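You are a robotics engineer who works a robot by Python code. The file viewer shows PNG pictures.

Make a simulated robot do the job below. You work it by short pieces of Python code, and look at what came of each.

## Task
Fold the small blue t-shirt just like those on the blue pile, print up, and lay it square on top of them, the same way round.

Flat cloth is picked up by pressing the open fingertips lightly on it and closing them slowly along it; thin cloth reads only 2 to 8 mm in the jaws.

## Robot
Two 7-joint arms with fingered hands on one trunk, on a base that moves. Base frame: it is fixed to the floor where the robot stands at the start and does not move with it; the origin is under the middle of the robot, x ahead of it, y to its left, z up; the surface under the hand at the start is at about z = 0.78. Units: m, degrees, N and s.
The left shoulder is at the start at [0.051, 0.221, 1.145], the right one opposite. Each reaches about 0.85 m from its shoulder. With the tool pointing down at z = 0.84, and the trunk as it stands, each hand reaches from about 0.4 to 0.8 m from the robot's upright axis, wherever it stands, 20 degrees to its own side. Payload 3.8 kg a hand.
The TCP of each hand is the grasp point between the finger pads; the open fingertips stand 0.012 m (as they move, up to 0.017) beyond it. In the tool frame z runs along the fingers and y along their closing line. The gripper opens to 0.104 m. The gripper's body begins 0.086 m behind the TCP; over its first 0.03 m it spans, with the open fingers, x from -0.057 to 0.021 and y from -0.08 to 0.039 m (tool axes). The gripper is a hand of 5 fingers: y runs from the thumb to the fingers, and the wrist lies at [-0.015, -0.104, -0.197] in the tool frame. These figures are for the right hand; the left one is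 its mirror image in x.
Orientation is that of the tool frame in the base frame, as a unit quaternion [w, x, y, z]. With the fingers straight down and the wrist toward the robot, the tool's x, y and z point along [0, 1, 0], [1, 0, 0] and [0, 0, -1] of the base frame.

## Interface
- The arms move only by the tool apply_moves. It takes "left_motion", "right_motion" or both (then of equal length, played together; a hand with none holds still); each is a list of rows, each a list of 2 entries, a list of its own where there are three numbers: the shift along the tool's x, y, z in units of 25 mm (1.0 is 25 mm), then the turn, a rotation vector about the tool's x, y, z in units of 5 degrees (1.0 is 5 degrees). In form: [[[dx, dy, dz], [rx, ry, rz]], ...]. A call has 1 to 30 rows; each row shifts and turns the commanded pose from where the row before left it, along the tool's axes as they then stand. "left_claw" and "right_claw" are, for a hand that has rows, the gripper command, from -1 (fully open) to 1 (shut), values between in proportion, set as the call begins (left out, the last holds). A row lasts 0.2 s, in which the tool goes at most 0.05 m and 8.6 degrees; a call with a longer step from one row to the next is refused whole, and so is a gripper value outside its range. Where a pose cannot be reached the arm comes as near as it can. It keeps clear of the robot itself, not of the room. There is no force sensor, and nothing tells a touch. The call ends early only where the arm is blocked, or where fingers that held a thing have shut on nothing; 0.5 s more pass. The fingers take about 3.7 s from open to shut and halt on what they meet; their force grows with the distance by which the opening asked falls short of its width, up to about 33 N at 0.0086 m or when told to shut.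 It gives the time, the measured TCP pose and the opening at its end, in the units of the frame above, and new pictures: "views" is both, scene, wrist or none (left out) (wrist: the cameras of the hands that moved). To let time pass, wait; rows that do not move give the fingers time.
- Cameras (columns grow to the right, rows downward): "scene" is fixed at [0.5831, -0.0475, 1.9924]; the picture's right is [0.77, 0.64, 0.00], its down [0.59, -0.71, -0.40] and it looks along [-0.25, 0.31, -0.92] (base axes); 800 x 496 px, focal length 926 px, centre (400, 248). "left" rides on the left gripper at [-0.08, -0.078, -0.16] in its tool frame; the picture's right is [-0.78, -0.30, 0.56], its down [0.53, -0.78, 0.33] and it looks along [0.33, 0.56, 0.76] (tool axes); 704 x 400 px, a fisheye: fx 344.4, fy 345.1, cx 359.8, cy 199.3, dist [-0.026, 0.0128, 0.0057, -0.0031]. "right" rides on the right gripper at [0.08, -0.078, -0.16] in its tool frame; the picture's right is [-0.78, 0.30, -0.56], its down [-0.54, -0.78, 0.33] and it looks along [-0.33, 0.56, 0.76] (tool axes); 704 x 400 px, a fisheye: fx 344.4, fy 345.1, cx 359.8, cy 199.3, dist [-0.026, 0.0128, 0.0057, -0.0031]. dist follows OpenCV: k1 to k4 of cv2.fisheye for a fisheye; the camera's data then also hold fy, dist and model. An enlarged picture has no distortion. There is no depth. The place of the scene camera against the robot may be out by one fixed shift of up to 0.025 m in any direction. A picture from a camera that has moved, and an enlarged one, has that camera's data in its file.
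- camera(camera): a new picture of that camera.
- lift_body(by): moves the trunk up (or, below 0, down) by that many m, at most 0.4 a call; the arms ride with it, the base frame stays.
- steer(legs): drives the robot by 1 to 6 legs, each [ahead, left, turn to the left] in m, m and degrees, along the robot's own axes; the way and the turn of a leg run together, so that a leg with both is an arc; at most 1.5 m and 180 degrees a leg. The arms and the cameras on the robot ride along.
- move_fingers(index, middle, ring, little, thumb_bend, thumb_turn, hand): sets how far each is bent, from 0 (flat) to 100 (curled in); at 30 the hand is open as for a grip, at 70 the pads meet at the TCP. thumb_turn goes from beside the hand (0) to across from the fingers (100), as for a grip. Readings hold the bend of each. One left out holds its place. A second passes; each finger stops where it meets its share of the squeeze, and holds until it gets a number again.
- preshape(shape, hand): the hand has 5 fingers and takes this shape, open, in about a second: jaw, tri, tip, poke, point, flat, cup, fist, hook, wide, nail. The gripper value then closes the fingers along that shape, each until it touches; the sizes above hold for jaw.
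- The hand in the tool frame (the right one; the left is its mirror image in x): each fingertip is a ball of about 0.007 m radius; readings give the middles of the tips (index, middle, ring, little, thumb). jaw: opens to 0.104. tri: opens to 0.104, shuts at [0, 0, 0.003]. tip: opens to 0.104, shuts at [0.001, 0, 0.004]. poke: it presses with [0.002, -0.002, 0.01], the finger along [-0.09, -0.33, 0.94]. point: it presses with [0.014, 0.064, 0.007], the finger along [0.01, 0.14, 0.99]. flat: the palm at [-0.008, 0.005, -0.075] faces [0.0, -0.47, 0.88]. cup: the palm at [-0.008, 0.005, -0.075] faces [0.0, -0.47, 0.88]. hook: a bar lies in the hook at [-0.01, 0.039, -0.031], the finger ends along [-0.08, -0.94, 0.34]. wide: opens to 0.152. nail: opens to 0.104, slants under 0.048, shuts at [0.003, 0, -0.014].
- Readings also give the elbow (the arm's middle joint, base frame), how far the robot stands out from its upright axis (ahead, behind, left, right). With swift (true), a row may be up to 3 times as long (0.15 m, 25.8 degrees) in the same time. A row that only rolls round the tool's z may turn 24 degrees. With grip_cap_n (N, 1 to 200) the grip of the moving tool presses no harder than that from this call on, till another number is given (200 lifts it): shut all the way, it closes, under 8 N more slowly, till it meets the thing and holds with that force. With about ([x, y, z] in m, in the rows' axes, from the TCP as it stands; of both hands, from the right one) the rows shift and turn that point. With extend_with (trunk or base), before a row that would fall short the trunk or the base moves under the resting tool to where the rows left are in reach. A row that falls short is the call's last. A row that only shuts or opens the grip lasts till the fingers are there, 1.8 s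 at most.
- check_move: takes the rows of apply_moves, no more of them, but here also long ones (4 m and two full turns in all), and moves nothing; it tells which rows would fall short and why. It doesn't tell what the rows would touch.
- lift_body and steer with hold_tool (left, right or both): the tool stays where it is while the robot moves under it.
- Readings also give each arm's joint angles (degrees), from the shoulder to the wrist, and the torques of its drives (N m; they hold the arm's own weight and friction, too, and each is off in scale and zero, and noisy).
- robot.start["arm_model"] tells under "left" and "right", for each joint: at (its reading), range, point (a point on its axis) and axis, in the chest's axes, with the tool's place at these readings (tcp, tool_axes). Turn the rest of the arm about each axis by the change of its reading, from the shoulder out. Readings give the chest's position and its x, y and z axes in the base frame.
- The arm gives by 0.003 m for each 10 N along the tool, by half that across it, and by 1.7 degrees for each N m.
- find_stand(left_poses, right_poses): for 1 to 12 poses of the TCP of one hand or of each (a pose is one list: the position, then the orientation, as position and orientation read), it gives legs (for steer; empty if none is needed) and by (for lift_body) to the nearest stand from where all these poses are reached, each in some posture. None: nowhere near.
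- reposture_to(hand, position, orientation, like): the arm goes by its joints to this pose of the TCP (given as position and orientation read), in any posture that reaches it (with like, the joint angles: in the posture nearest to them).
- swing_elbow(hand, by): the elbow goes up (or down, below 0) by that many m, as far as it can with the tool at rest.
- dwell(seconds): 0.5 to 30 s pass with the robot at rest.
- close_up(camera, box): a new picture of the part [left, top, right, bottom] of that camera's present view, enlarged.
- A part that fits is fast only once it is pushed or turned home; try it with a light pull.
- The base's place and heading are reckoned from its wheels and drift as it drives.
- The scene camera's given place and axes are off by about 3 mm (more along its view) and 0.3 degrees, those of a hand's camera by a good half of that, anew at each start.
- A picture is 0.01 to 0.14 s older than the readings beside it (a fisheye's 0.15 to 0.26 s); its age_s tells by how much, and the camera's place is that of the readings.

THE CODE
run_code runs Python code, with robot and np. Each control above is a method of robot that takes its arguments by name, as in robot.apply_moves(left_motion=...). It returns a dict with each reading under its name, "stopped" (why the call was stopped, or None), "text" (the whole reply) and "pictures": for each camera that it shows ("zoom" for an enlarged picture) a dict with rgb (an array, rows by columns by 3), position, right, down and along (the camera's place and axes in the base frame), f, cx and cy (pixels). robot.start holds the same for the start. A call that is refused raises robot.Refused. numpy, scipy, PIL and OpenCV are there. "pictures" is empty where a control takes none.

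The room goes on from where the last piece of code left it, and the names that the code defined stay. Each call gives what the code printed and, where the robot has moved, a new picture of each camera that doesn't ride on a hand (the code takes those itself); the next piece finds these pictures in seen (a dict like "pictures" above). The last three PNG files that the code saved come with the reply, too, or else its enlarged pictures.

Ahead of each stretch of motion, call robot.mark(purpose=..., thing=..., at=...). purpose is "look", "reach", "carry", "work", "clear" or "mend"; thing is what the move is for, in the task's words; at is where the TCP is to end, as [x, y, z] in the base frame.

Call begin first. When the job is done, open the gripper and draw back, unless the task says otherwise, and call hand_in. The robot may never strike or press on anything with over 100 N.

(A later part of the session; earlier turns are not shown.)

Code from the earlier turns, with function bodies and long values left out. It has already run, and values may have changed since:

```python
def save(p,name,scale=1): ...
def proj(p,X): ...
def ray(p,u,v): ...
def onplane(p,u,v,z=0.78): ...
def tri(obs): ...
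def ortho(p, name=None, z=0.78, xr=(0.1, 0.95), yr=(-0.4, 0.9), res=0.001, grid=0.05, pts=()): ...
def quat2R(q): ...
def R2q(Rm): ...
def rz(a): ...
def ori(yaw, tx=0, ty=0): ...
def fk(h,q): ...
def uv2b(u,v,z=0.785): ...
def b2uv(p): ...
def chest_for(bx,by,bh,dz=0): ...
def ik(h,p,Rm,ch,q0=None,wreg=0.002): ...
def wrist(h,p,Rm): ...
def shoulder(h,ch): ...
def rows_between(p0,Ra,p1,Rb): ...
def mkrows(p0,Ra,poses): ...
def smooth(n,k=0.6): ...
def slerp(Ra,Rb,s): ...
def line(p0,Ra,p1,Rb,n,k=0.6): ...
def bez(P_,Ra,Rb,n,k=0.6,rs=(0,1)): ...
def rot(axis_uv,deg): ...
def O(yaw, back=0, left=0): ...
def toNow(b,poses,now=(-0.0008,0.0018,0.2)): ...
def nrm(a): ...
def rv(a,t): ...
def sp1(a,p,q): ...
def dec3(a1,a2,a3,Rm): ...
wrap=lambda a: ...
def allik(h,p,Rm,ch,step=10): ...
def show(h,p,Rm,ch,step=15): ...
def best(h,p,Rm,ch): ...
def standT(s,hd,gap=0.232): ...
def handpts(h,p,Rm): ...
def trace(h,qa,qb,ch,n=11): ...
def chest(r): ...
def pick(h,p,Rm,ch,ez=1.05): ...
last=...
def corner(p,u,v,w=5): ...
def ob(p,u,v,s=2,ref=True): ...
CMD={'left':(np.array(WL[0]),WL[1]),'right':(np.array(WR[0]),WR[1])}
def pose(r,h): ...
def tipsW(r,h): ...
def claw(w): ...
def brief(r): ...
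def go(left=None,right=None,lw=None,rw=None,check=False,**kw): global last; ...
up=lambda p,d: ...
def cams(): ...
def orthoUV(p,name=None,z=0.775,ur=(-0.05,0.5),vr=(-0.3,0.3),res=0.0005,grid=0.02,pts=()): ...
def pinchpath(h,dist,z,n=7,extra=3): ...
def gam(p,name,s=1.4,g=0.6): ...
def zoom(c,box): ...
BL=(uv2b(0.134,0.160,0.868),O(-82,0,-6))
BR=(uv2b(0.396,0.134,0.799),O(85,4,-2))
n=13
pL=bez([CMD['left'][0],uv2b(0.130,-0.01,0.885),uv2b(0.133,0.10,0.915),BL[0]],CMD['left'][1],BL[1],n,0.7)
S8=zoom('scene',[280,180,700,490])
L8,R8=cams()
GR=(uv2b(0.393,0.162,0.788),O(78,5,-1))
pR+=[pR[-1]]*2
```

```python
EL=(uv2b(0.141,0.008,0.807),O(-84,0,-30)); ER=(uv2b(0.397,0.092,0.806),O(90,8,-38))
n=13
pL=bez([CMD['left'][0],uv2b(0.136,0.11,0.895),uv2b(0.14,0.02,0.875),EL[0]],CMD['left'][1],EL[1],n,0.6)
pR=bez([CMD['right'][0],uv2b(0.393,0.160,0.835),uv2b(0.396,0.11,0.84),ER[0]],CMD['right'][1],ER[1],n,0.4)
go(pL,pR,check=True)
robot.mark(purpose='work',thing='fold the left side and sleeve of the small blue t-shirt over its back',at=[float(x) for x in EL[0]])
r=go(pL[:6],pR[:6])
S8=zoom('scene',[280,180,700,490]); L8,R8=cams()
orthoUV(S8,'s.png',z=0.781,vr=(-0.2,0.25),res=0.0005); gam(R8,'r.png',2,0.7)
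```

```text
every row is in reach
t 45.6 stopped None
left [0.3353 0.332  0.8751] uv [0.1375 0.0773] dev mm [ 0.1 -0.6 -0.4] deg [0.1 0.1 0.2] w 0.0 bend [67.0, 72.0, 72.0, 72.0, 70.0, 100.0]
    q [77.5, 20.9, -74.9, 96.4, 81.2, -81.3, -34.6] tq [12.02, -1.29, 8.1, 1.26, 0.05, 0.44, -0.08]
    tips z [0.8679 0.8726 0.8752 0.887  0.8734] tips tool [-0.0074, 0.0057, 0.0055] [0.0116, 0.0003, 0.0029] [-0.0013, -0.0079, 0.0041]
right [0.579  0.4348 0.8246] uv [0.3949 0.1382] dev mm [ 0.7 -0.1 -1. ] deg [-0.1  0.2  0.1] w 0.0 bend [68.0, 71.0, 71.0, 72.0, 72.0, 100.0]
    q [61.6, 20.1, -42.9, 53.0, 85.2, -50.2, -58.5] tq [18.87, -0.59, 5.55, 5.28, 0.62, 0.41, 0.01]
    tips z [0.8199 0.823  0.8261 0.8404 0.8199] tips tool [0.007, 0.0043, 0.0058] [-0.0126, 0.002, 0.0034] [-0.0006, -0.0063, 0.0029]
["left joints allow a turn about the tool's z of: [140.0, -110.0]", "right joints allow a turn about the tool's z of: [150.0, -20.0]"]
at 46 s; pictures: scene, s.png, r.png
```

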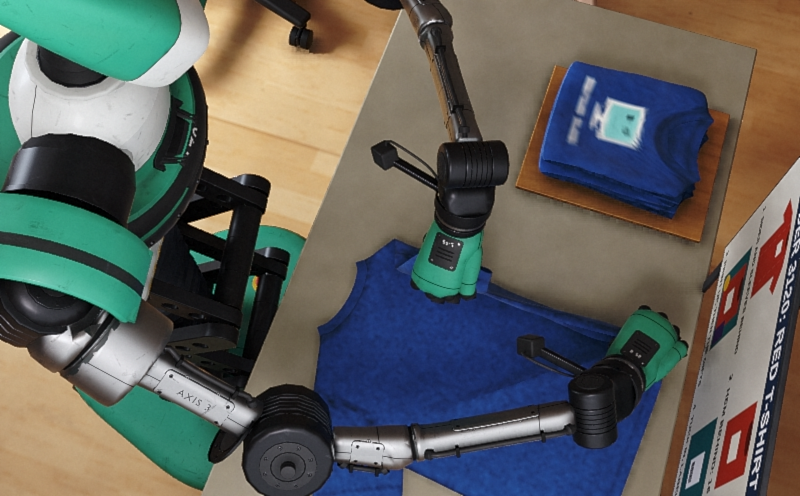

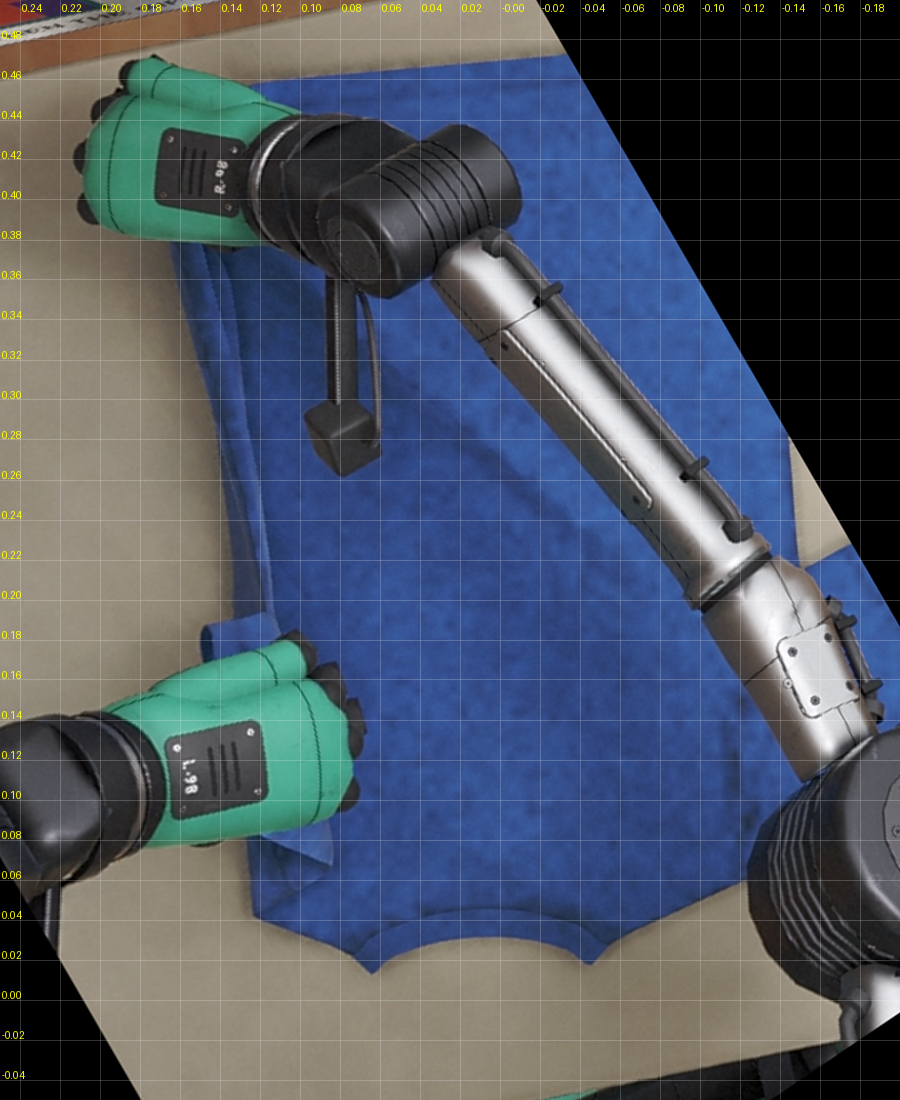

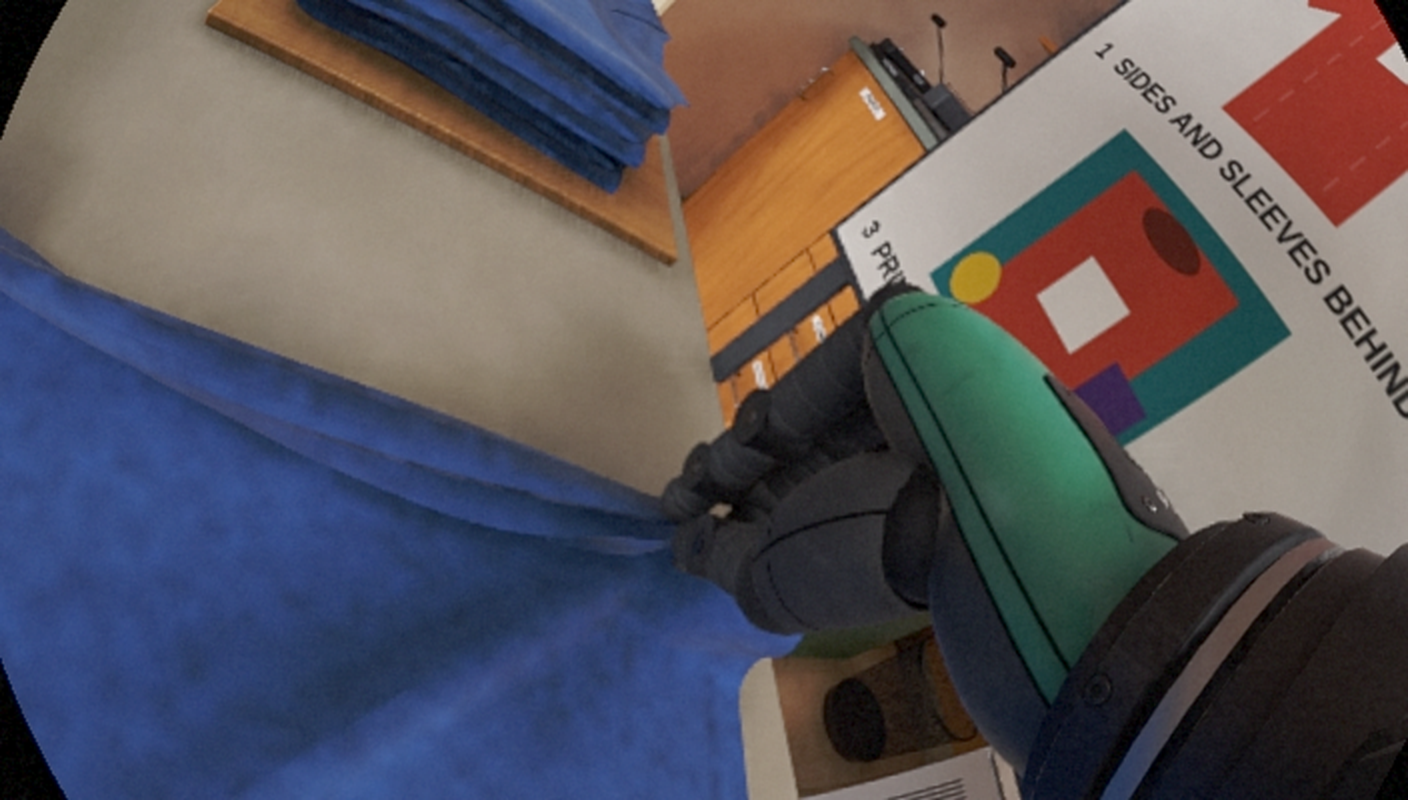

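```python
r=go(pL[6:],pR[6:])
S8=zoom('scene',[280,180,700,490]); L8,R8=cams()
orthoUV(S8,'s.png',z=0.783,vr=(-0.2,0.25),res=0.0005); gam(zoom('left',[200,150,600,400]),'l.png',1.6,0.6); gam(zoom('right',[100,130,430,380]),'r.png',1.6,0.6)
```

```text
t 50.5 stopped None
left [0.3504 0.2649 0.8067] uv [0.1413 0.0086] dev mm [ 0.2  0.6 -0.3] deg [ 0.  -0.1 -0.2] w 0.0 bend [67.0, 72.0, 72.0, 72.0, 70.0, 100.0]
    q [77.8, 2.6, -87.3, 83.5, 70.2, -81.6, -27.3] tq [10.89, -2.32, 7.71, 1.42, -0.11, 0.25, -0.15]
    tips z [0.7987 0.8047 0.8075 0.8183 0.807 ] tips tool [-0.0074, 0.0057, 0.0055] [0.0116, 0.0003, 0.0029] [-0.0013, -0.0079, 0.0041]
right [0.5885 0.3889 0.8048] uv [0.3967 0.0914] dev mm [-0.2 -0.7 -1.2] deg [ 0.2 -0.1 -0.1] w 0.0 bend [67.0, 71.0, 71.0, 72.0, 72.0, 100.0]
    q [51.2, 19.7, -24.4, 45.1, 107.8, -57.9, -95.5] tq [17.26, 0.7, 3.7, 6.11, 0.85, -0.01, 0.06]
    tips z [0.8022 0.8048 0.8073 0.8205 0.8003] tips tool [0.007, 0.0043, 0.0058] [-0.0126, 0.002, 0.0034] [-0.0014, -0.0045, 0.0024]
["left joints allow a turn about the tool's z of: [60.0, -130.0]", "right joints allow a turn about the tool's z of: [40.0, -10.0]"]
at 52 s; pictures: scene, s.png, l.png, r.png
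```

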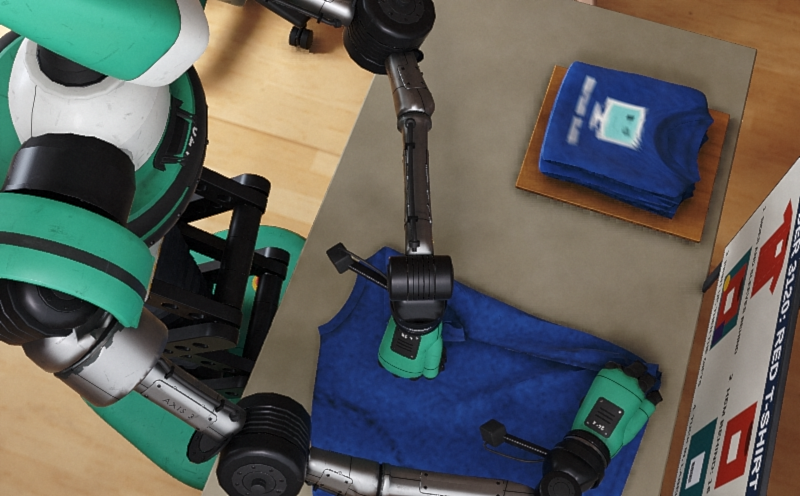

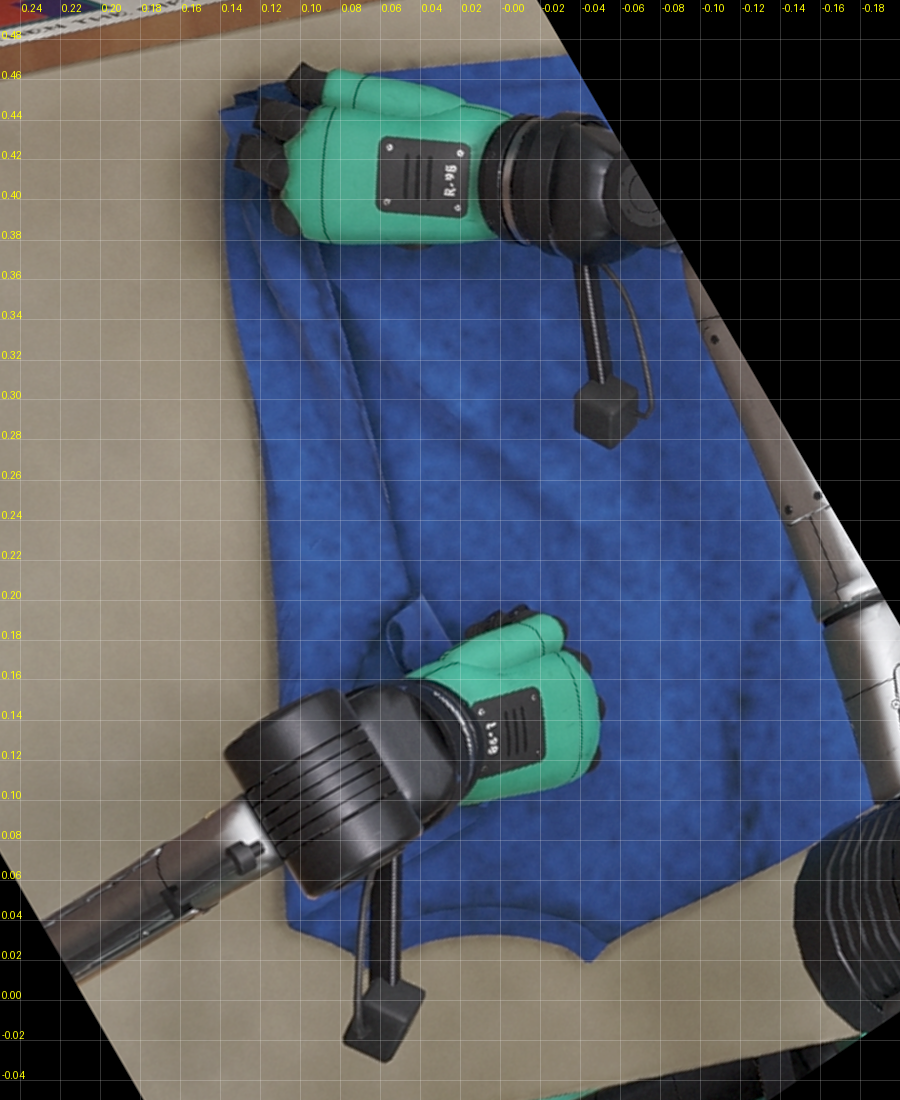

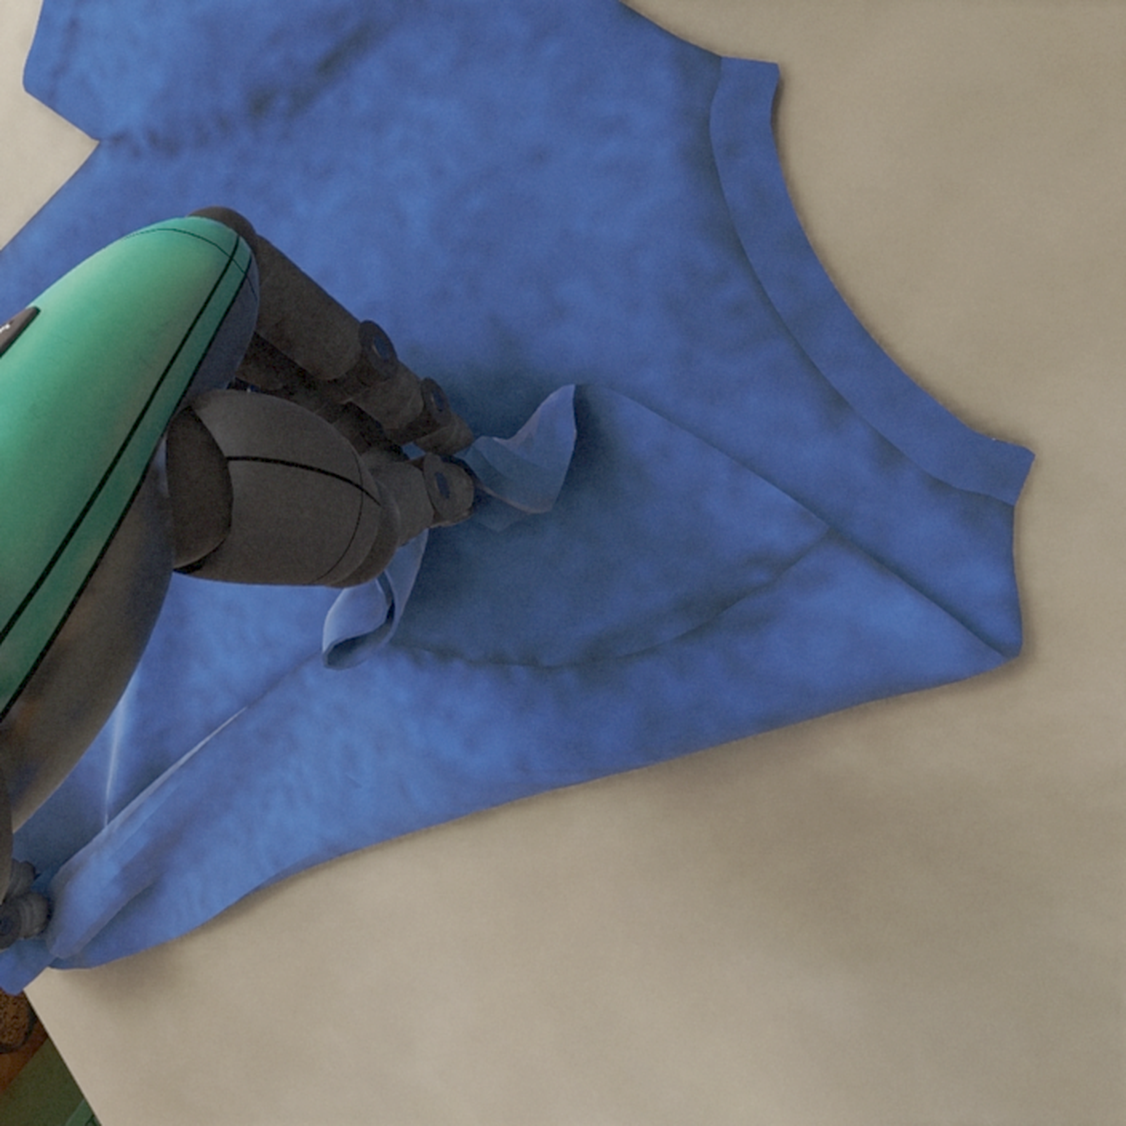

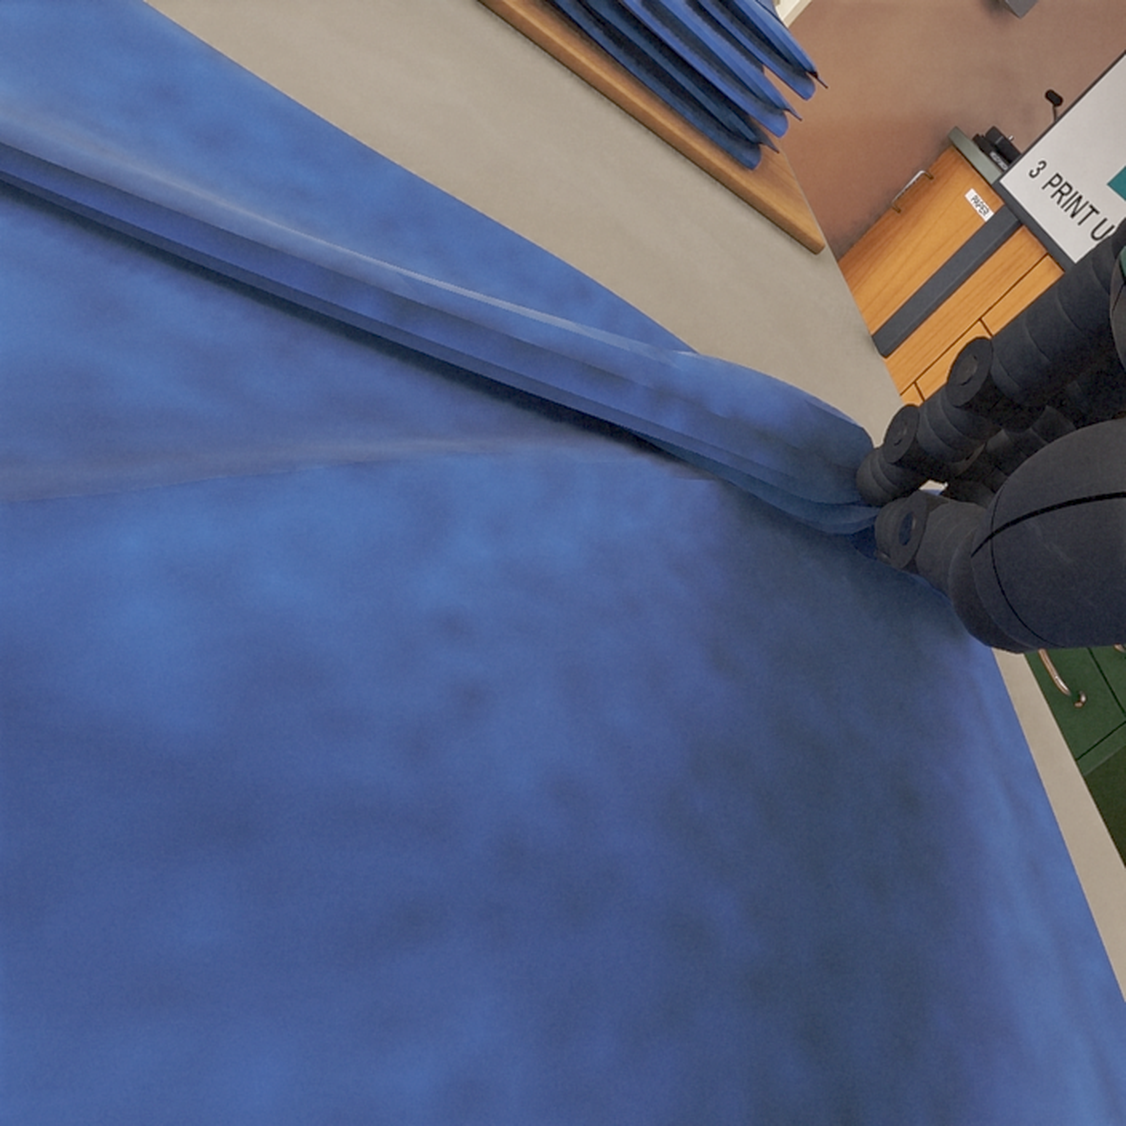

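```python
EL=(uv2b(0.141,0.002,0.805),O(-86,0,-32)); ER=(uv2b(0.399,0.070,0.805),O(92,8,-42))
r=go(line(*CMD['left'],*EL,4),line(*CMD['right'],*ER,4))
S8=zoom('scene',[280,180,700,490]); orthoUV(S8,'s0.png',z=0.783,vr=(-0.2,0.25),res=0.0005)
```

```text
t 56.3 stopped None
left [0.3515 0.2582 0.8046] uv [0.1413 0.0018] dev mm [ 0.3 -0.2 -0.4] deg [ 0.1  0.1 -0. ] w 0.0 bend [67.0, 72.0, 72.0, 72.0, 70.0, 100.0]
    q [78.2, -0.3, -88.1, 80.5, 70.5, -83.2, -28.6] tq [11.67, -2.84, 7.76, 1.4, -0.03, 0.1, -0.12]
    tips z [0.7967 0.8024 0.805  0.8152 0.8053] tips tool [-0.0074, 0.0057, 0.0055] [0.0116, 0.0003, 0.0029] [-0.0013, -0.0079, 0.0041]
right [0.5943 0.3679 0.8042] uv [0.3989 0.0697] dev mm [-0.1 -0.3 -0.8] deg [ 0.1 -0.1 -0. ] w 0.0 bend [68.0, 71.0, 71.0, 72.0, 72.0, 100.0]
    q [51.0, 20.0, -20.7, 41.0, 111.4, -63.3, -102.6] tq [17.5, 1.33, 3.73, 6.24, 0.94, -0.24, -0.02]
    tips z [0.8038 0.8046 0.8072 0.8201 0.7999] tips tool [0.0073, 0.0057, 0.0044] [-0.0126, 0.002, 0.0034] [-0.0013, -0.0037, 0.0027]
["left joints allow a turn about the tool's z of: [50.0, -120.0]", "right joints allow a turn about the tool's z of: [40.0, -10.0]"]
at 56 s; pictures: scene, s0.png
```

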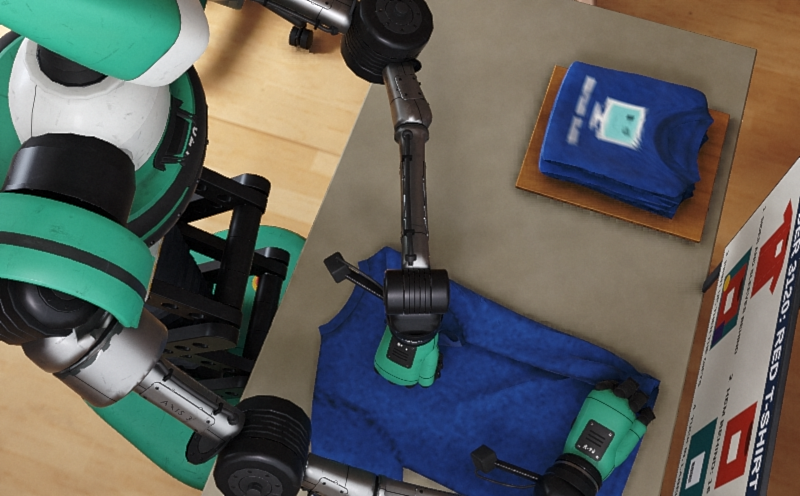

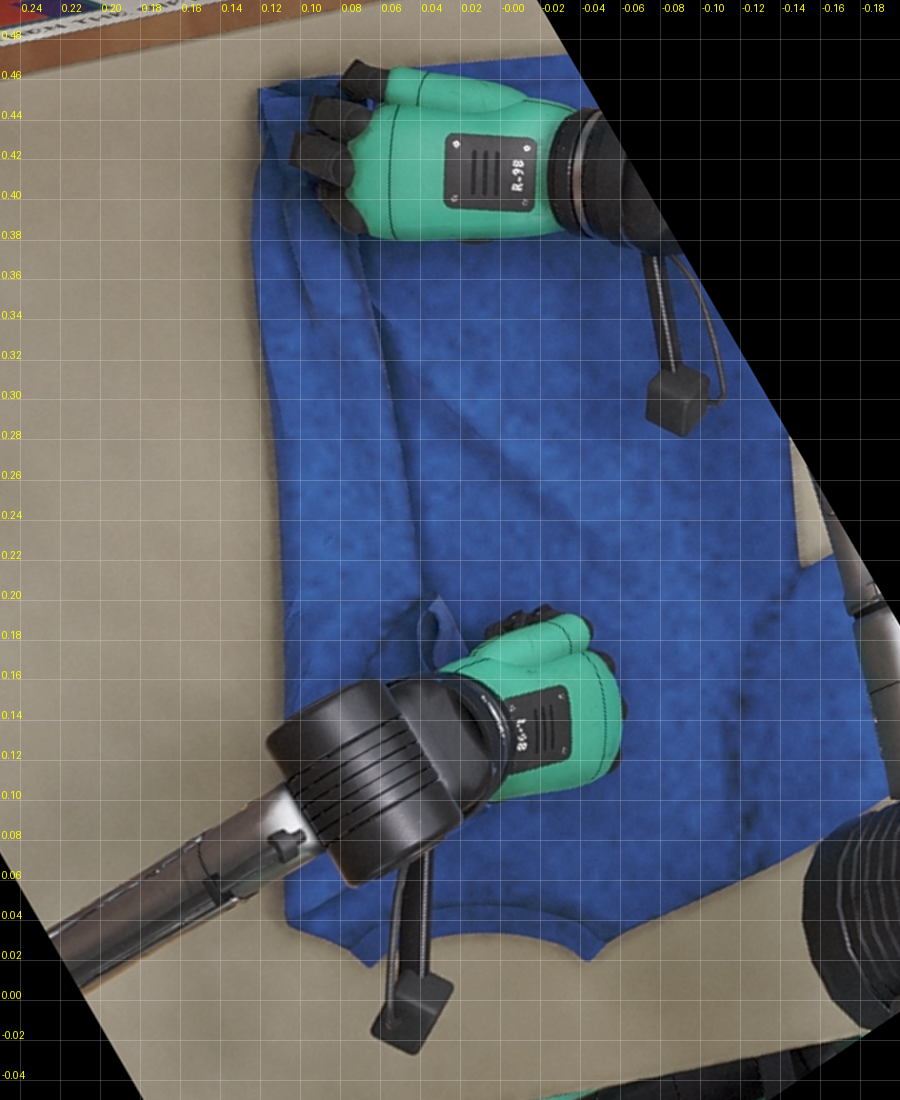

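```python
robot.mark(purpose='clear',thing='left flap of the small blue t-shirt',at=[float(x) for x in EL[0]])
r=go(line(*CMD['left'],up(EL[0],0.002),EL[1],3),line(*CMD['right'],up(ER[0],0.002),ER[1],3),lw=0.022,rw=0.022)
S8=zoom('scene',[280,180,700,490])
orthoUV(S8,'s.png',z=0.783,vr=(-0.2,0.25),res=0.0005); gam(zoom('left',[200,150,600,400]),'l.png',1.6,0.6); gam(zoom('right',[200,150,430,350]),'r.png',1.6,0.6)
```

```text
t 58.2 stopped None
left [0.3511 0.2587 0.807 ] uv [0.1409 0.0023] dev mm [-0.1  0.3  0. ] deg [0.1 0.1 0.1] w 0.0232 bend [62.0, 62.0, 62.0, 61.0, 61.0, 100.0]
    q [78.3, -0.3, -88.0, 80.7, 70.6, -83.5, -28.5] tq [11.69, -3.18, 7.84, 1.22, 0.0, 0.07, -0.15]
    tips z [0.7938 0.7949 0.7978 0.8083 0.8148] tips tool [-0.0062, 0.0182, 0.0039] [0.011, 0.0181, 0.0034] [0.0002, -0.0187, 0.0025]
right [0.5947 0.368  0.8056] uv [0.3993 0.0697] dev mm [ 0.3 -0.2 -1.4] deg [ 0.1 -0.1 -0. ] w 0.0223 bend [62.0, 61.0, 61.0, 62.0, 62.0, 100.0]
    q [51.1, 20.1, -20.8, 41.1, 111.3, -63.3, -102.3] tq [16.7, 2.06, 3.88, 6.13, 1.0, -0.23, 0.01]
    tips z [0.8139 0.8161 0.8208 0.8335 0.7911] tips tool [0.0065, 0.0173, 0.0032] [-0.0108, 0.0175, 0.0035] [0.0008, -0.019, 0.0024]
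["left joints allow a turn about the tool's z of: [50.0, -120.0]", "right joints allow a turn about the tool's z of: [40.0, -10.0]"]
at 58 s; pictures: scene, s.png, l.png, r.png
```

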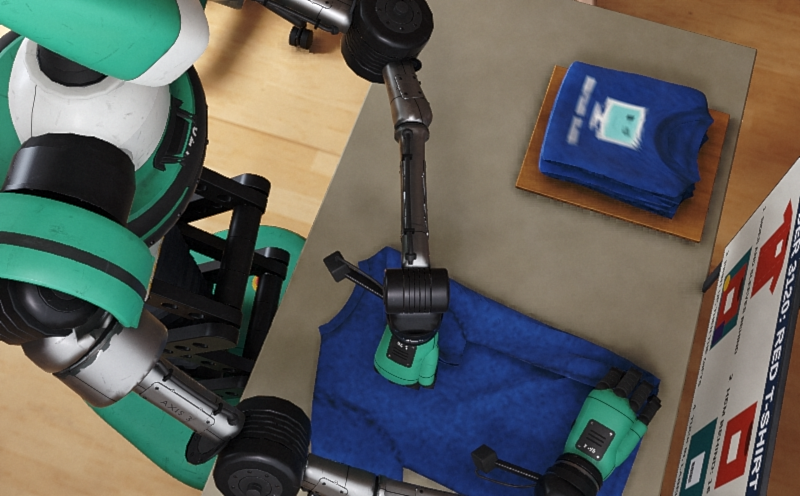

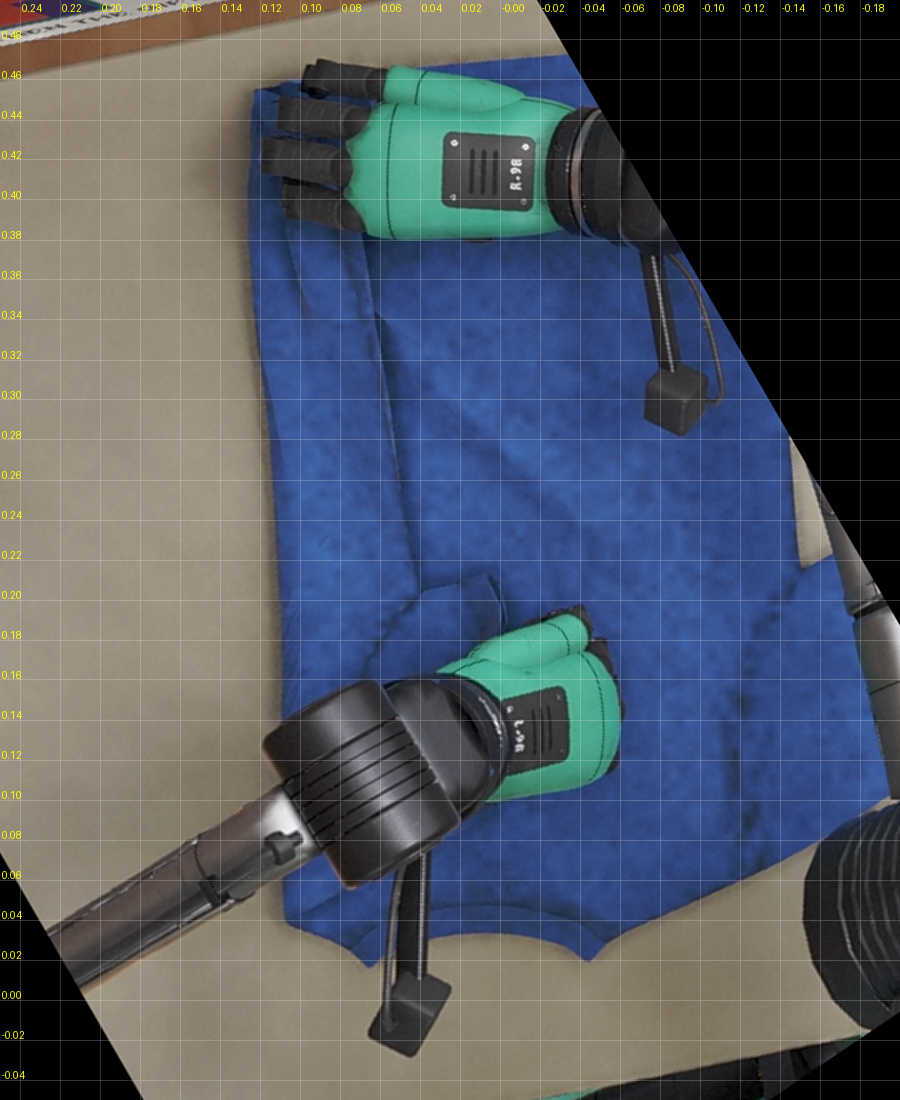

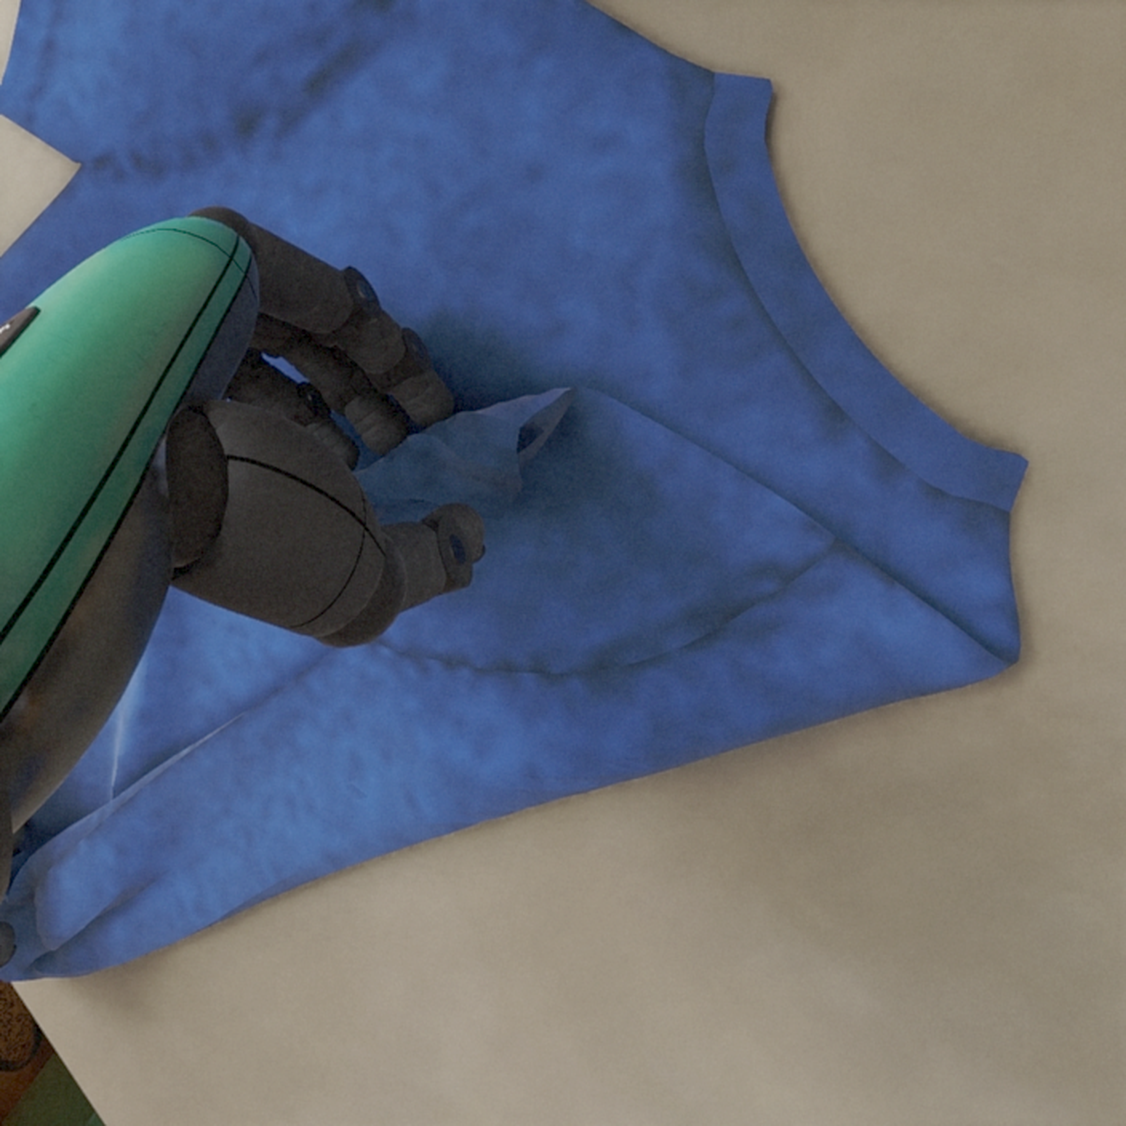

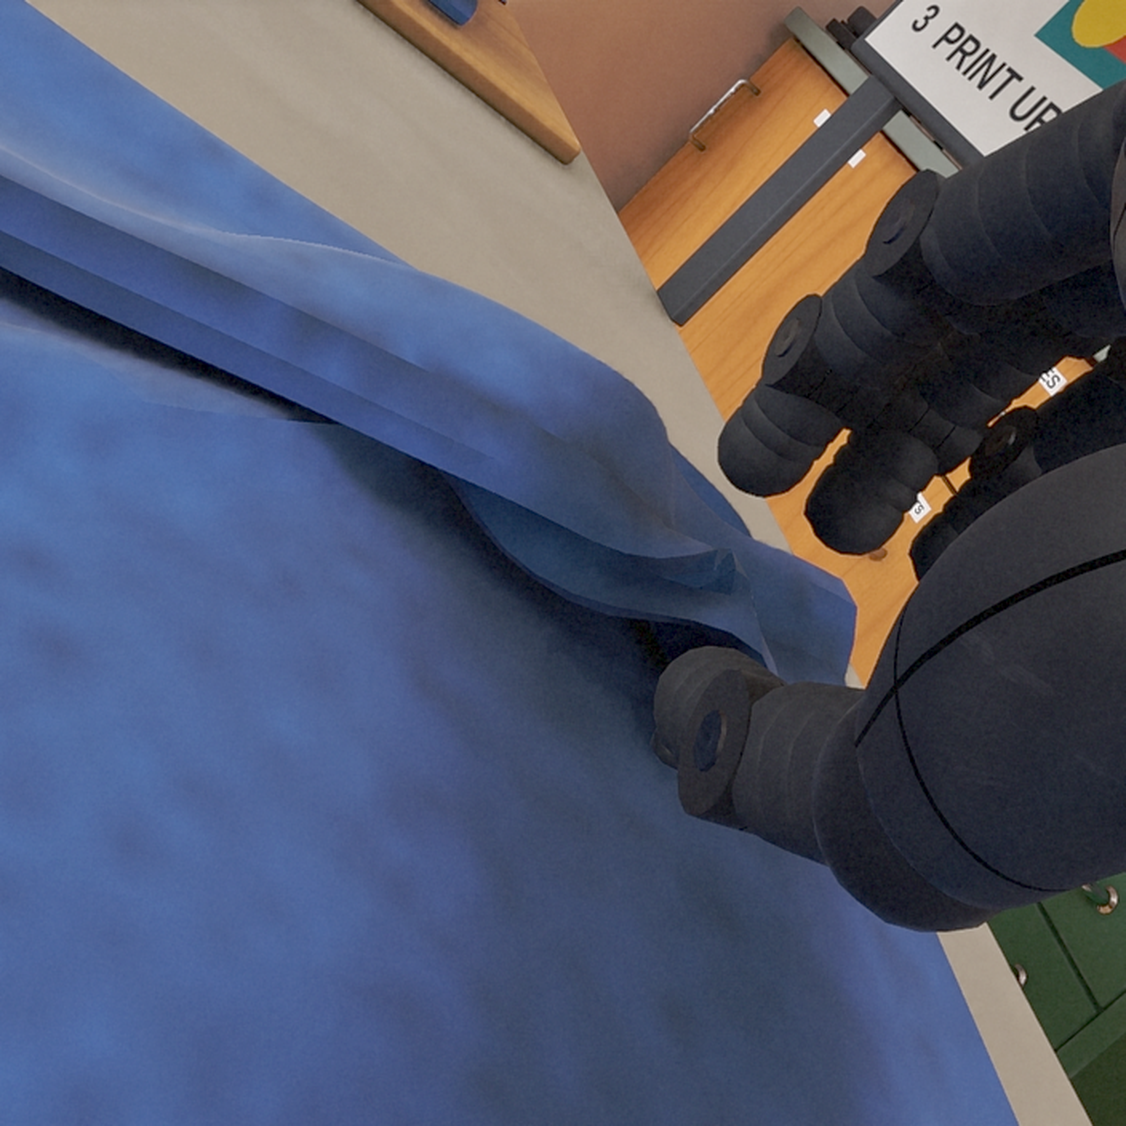

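```python
XL=(uv2b(0.135,-0.065,0.85),O(-75,0,-12)); XR=(uv2b(0.385,0.015,0.86),O(85,10,-20))
pL=bez([CMD['left'][0],uv2b(0.139,-0.055,0.805),XL[0]],CMD['left'][1],XL[1],7,0.6)
pR=bez([CMD['right'][0],uv2b(0.399,0.025,0.805),XR[0]],CMD['right'][1],XR[1],7,0.6)
go(pL,pR,check=True)
robot.mark(purpose='clear',thing='left flap of the small blue t-shirt',at=[float(x) for x in XL[0]])
r=go(pL,pR)
S8=zoom('scene',[280,180,700,490])
orthoUV(S8,'s.png',z=0.783,vr=(-0.2,0.25),res=0.0005); gam(zoom('scene',[540,310,700,440]),'s2.png',1.6,0.6); gam(zoom('right',[150,60,430,320]),'r.png',1.6,0.6)
```

```text
every row is in reach
t 60.1 stopped None
left [0.3565 0.192  0.8496] uv [ 0.1352 -0.0643] dev mm [ 0.1  0.7 -0.4] deg [-0.2  0.1 -0. ] w 0.0232 bend [62.0, 62.0, 62.0, 61.0, 61.0, 100.0]
    q [73.6, 3.9, -79.3, 91.2, 69.3, -73.2, -15.9] tq [11.31, -3.62, 7.78, 1.9, 0.04, 0.48, -0.14]
    tips z [0.8419 0.8432 0.8465 0.8601 0.8509] tips tool [-0.0062, 0.0182, 0.0039] [0.011, 0.0181, 0.0034] [0.0002, -0.0187, 0.0025]
right [0.5896 0.3112 0.8586] uv [0.3848 0.0146] dev mm [-0.1 -0.5 -1.4] deg [-0.  -0.1 -0.1] w 0.0223 bend [62.0, 61.0, 61.0, 62.0, 62.0, 100.0]
    q [48.7, 40.4, -33.5, 76.4, 92.7, -54.1, -60.0] tq [15.68, 3.19, 7.32, 4.91, 0.63, 0.38, 0.11]
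    tips z [0.8609 0.863  0.868  0.8827 0.8495] tips tool [0.0065, 0.0173, 0.0032] [-0.0108, 0.0175, 0.0035] [0.0008, -0.019, 0.0024]
["left joints allow a turn about the tool's z of: [70.0, -120.0]", "right joints allow a turn about the tool's z of: [130.0, -70.0]"]
at 60 s; pictures: scene, s.png, s2.png, r.png
```

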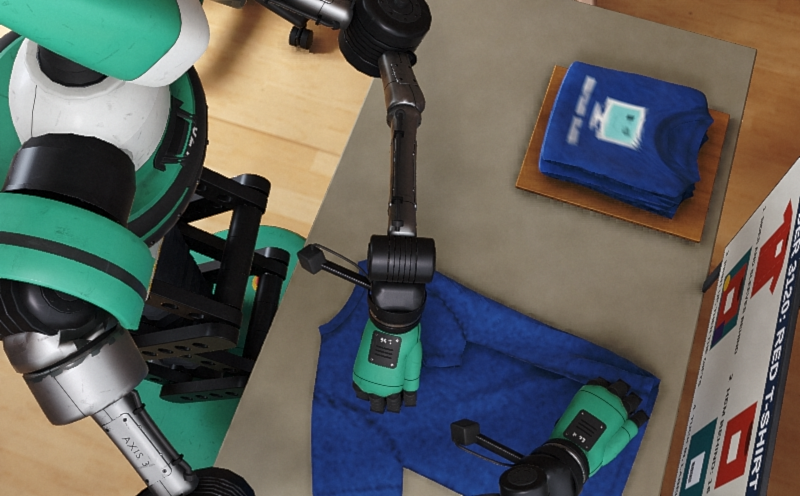

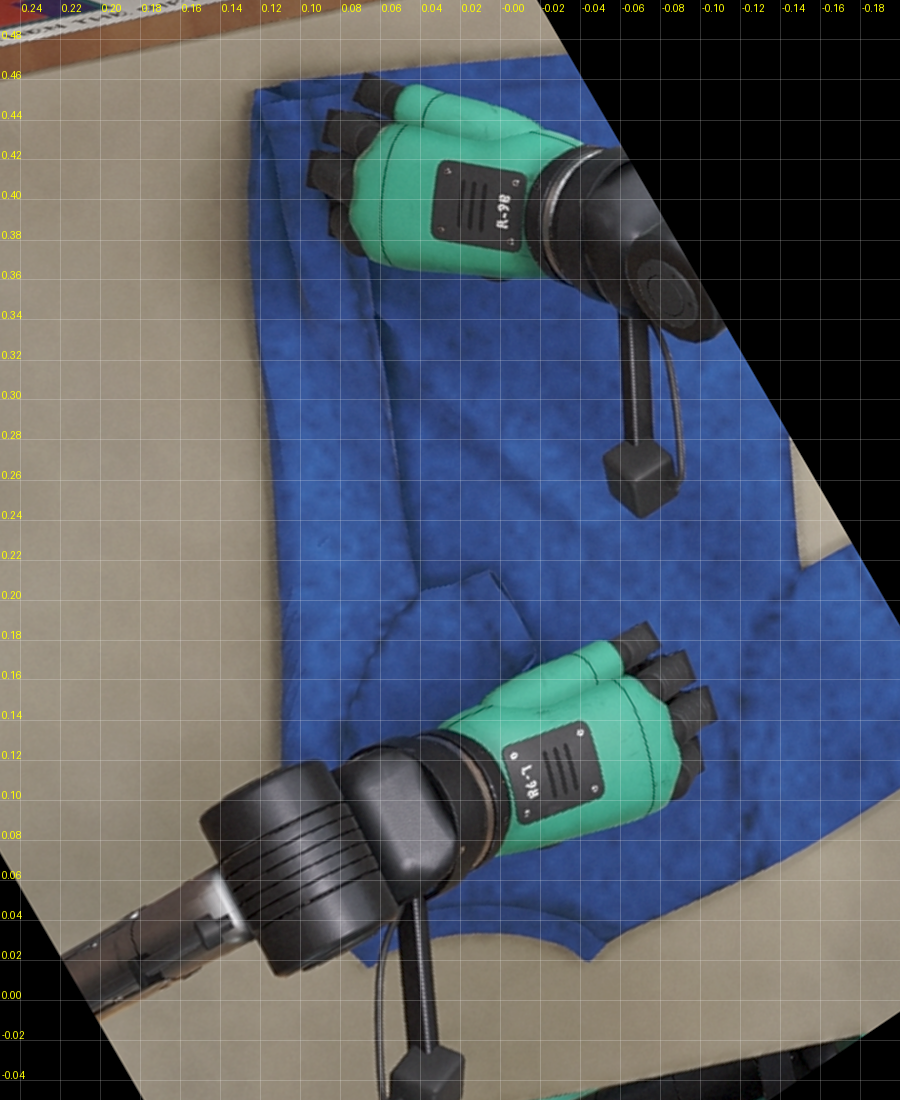

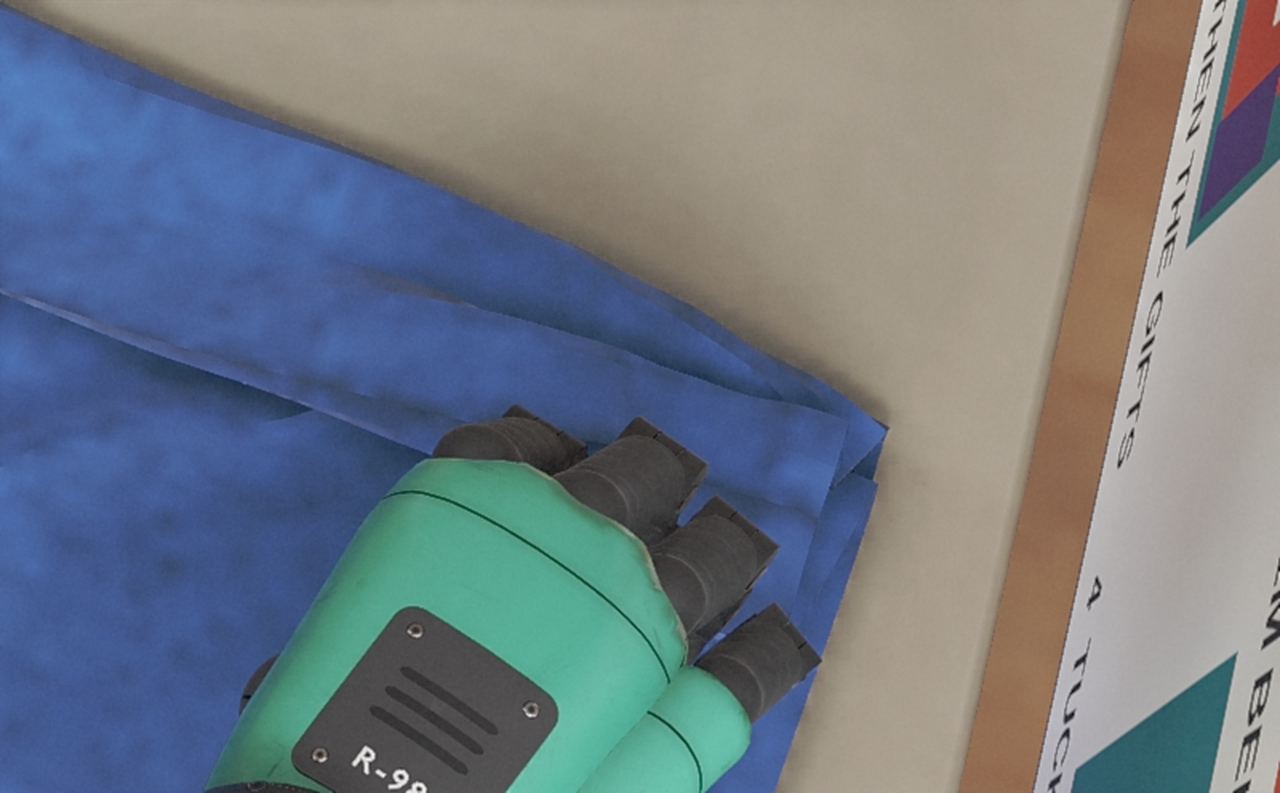

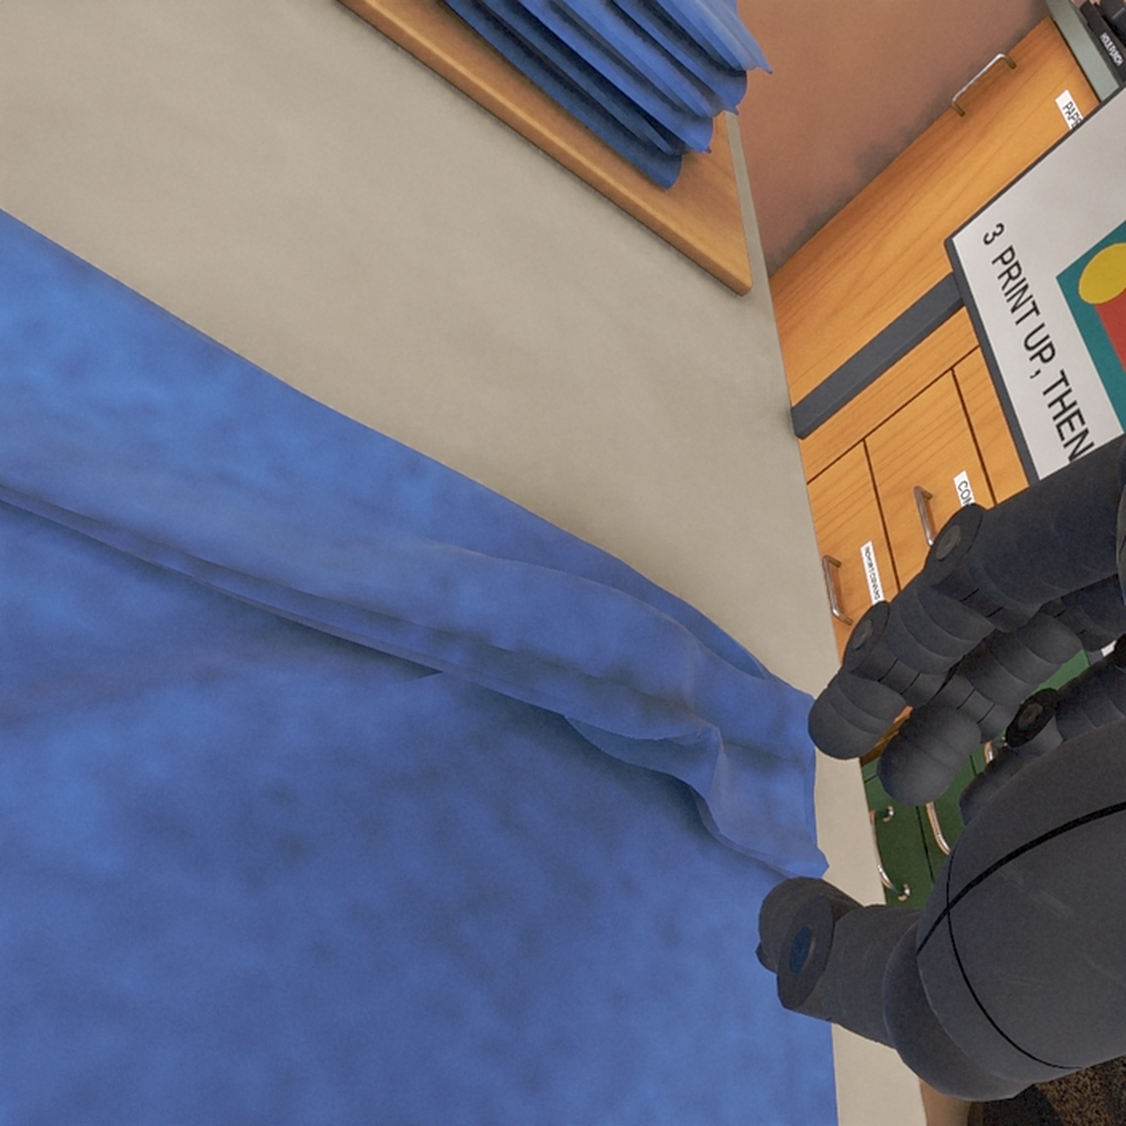

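```python
S9=robot.camera(camera='scene')['pictures']['scene']; L9,R9=cams()
gam(zoom('scene',[100,150,340,420]),'s.png',1.6,0.6); gam(L9,'l.png',2,0.7)
orthoUV(L9,'o.png',z=0.78,vr=(-0.32,0.2),res=0.0005);
```

```text
at 60 s; pictures: s.png, l.png, o.png
```

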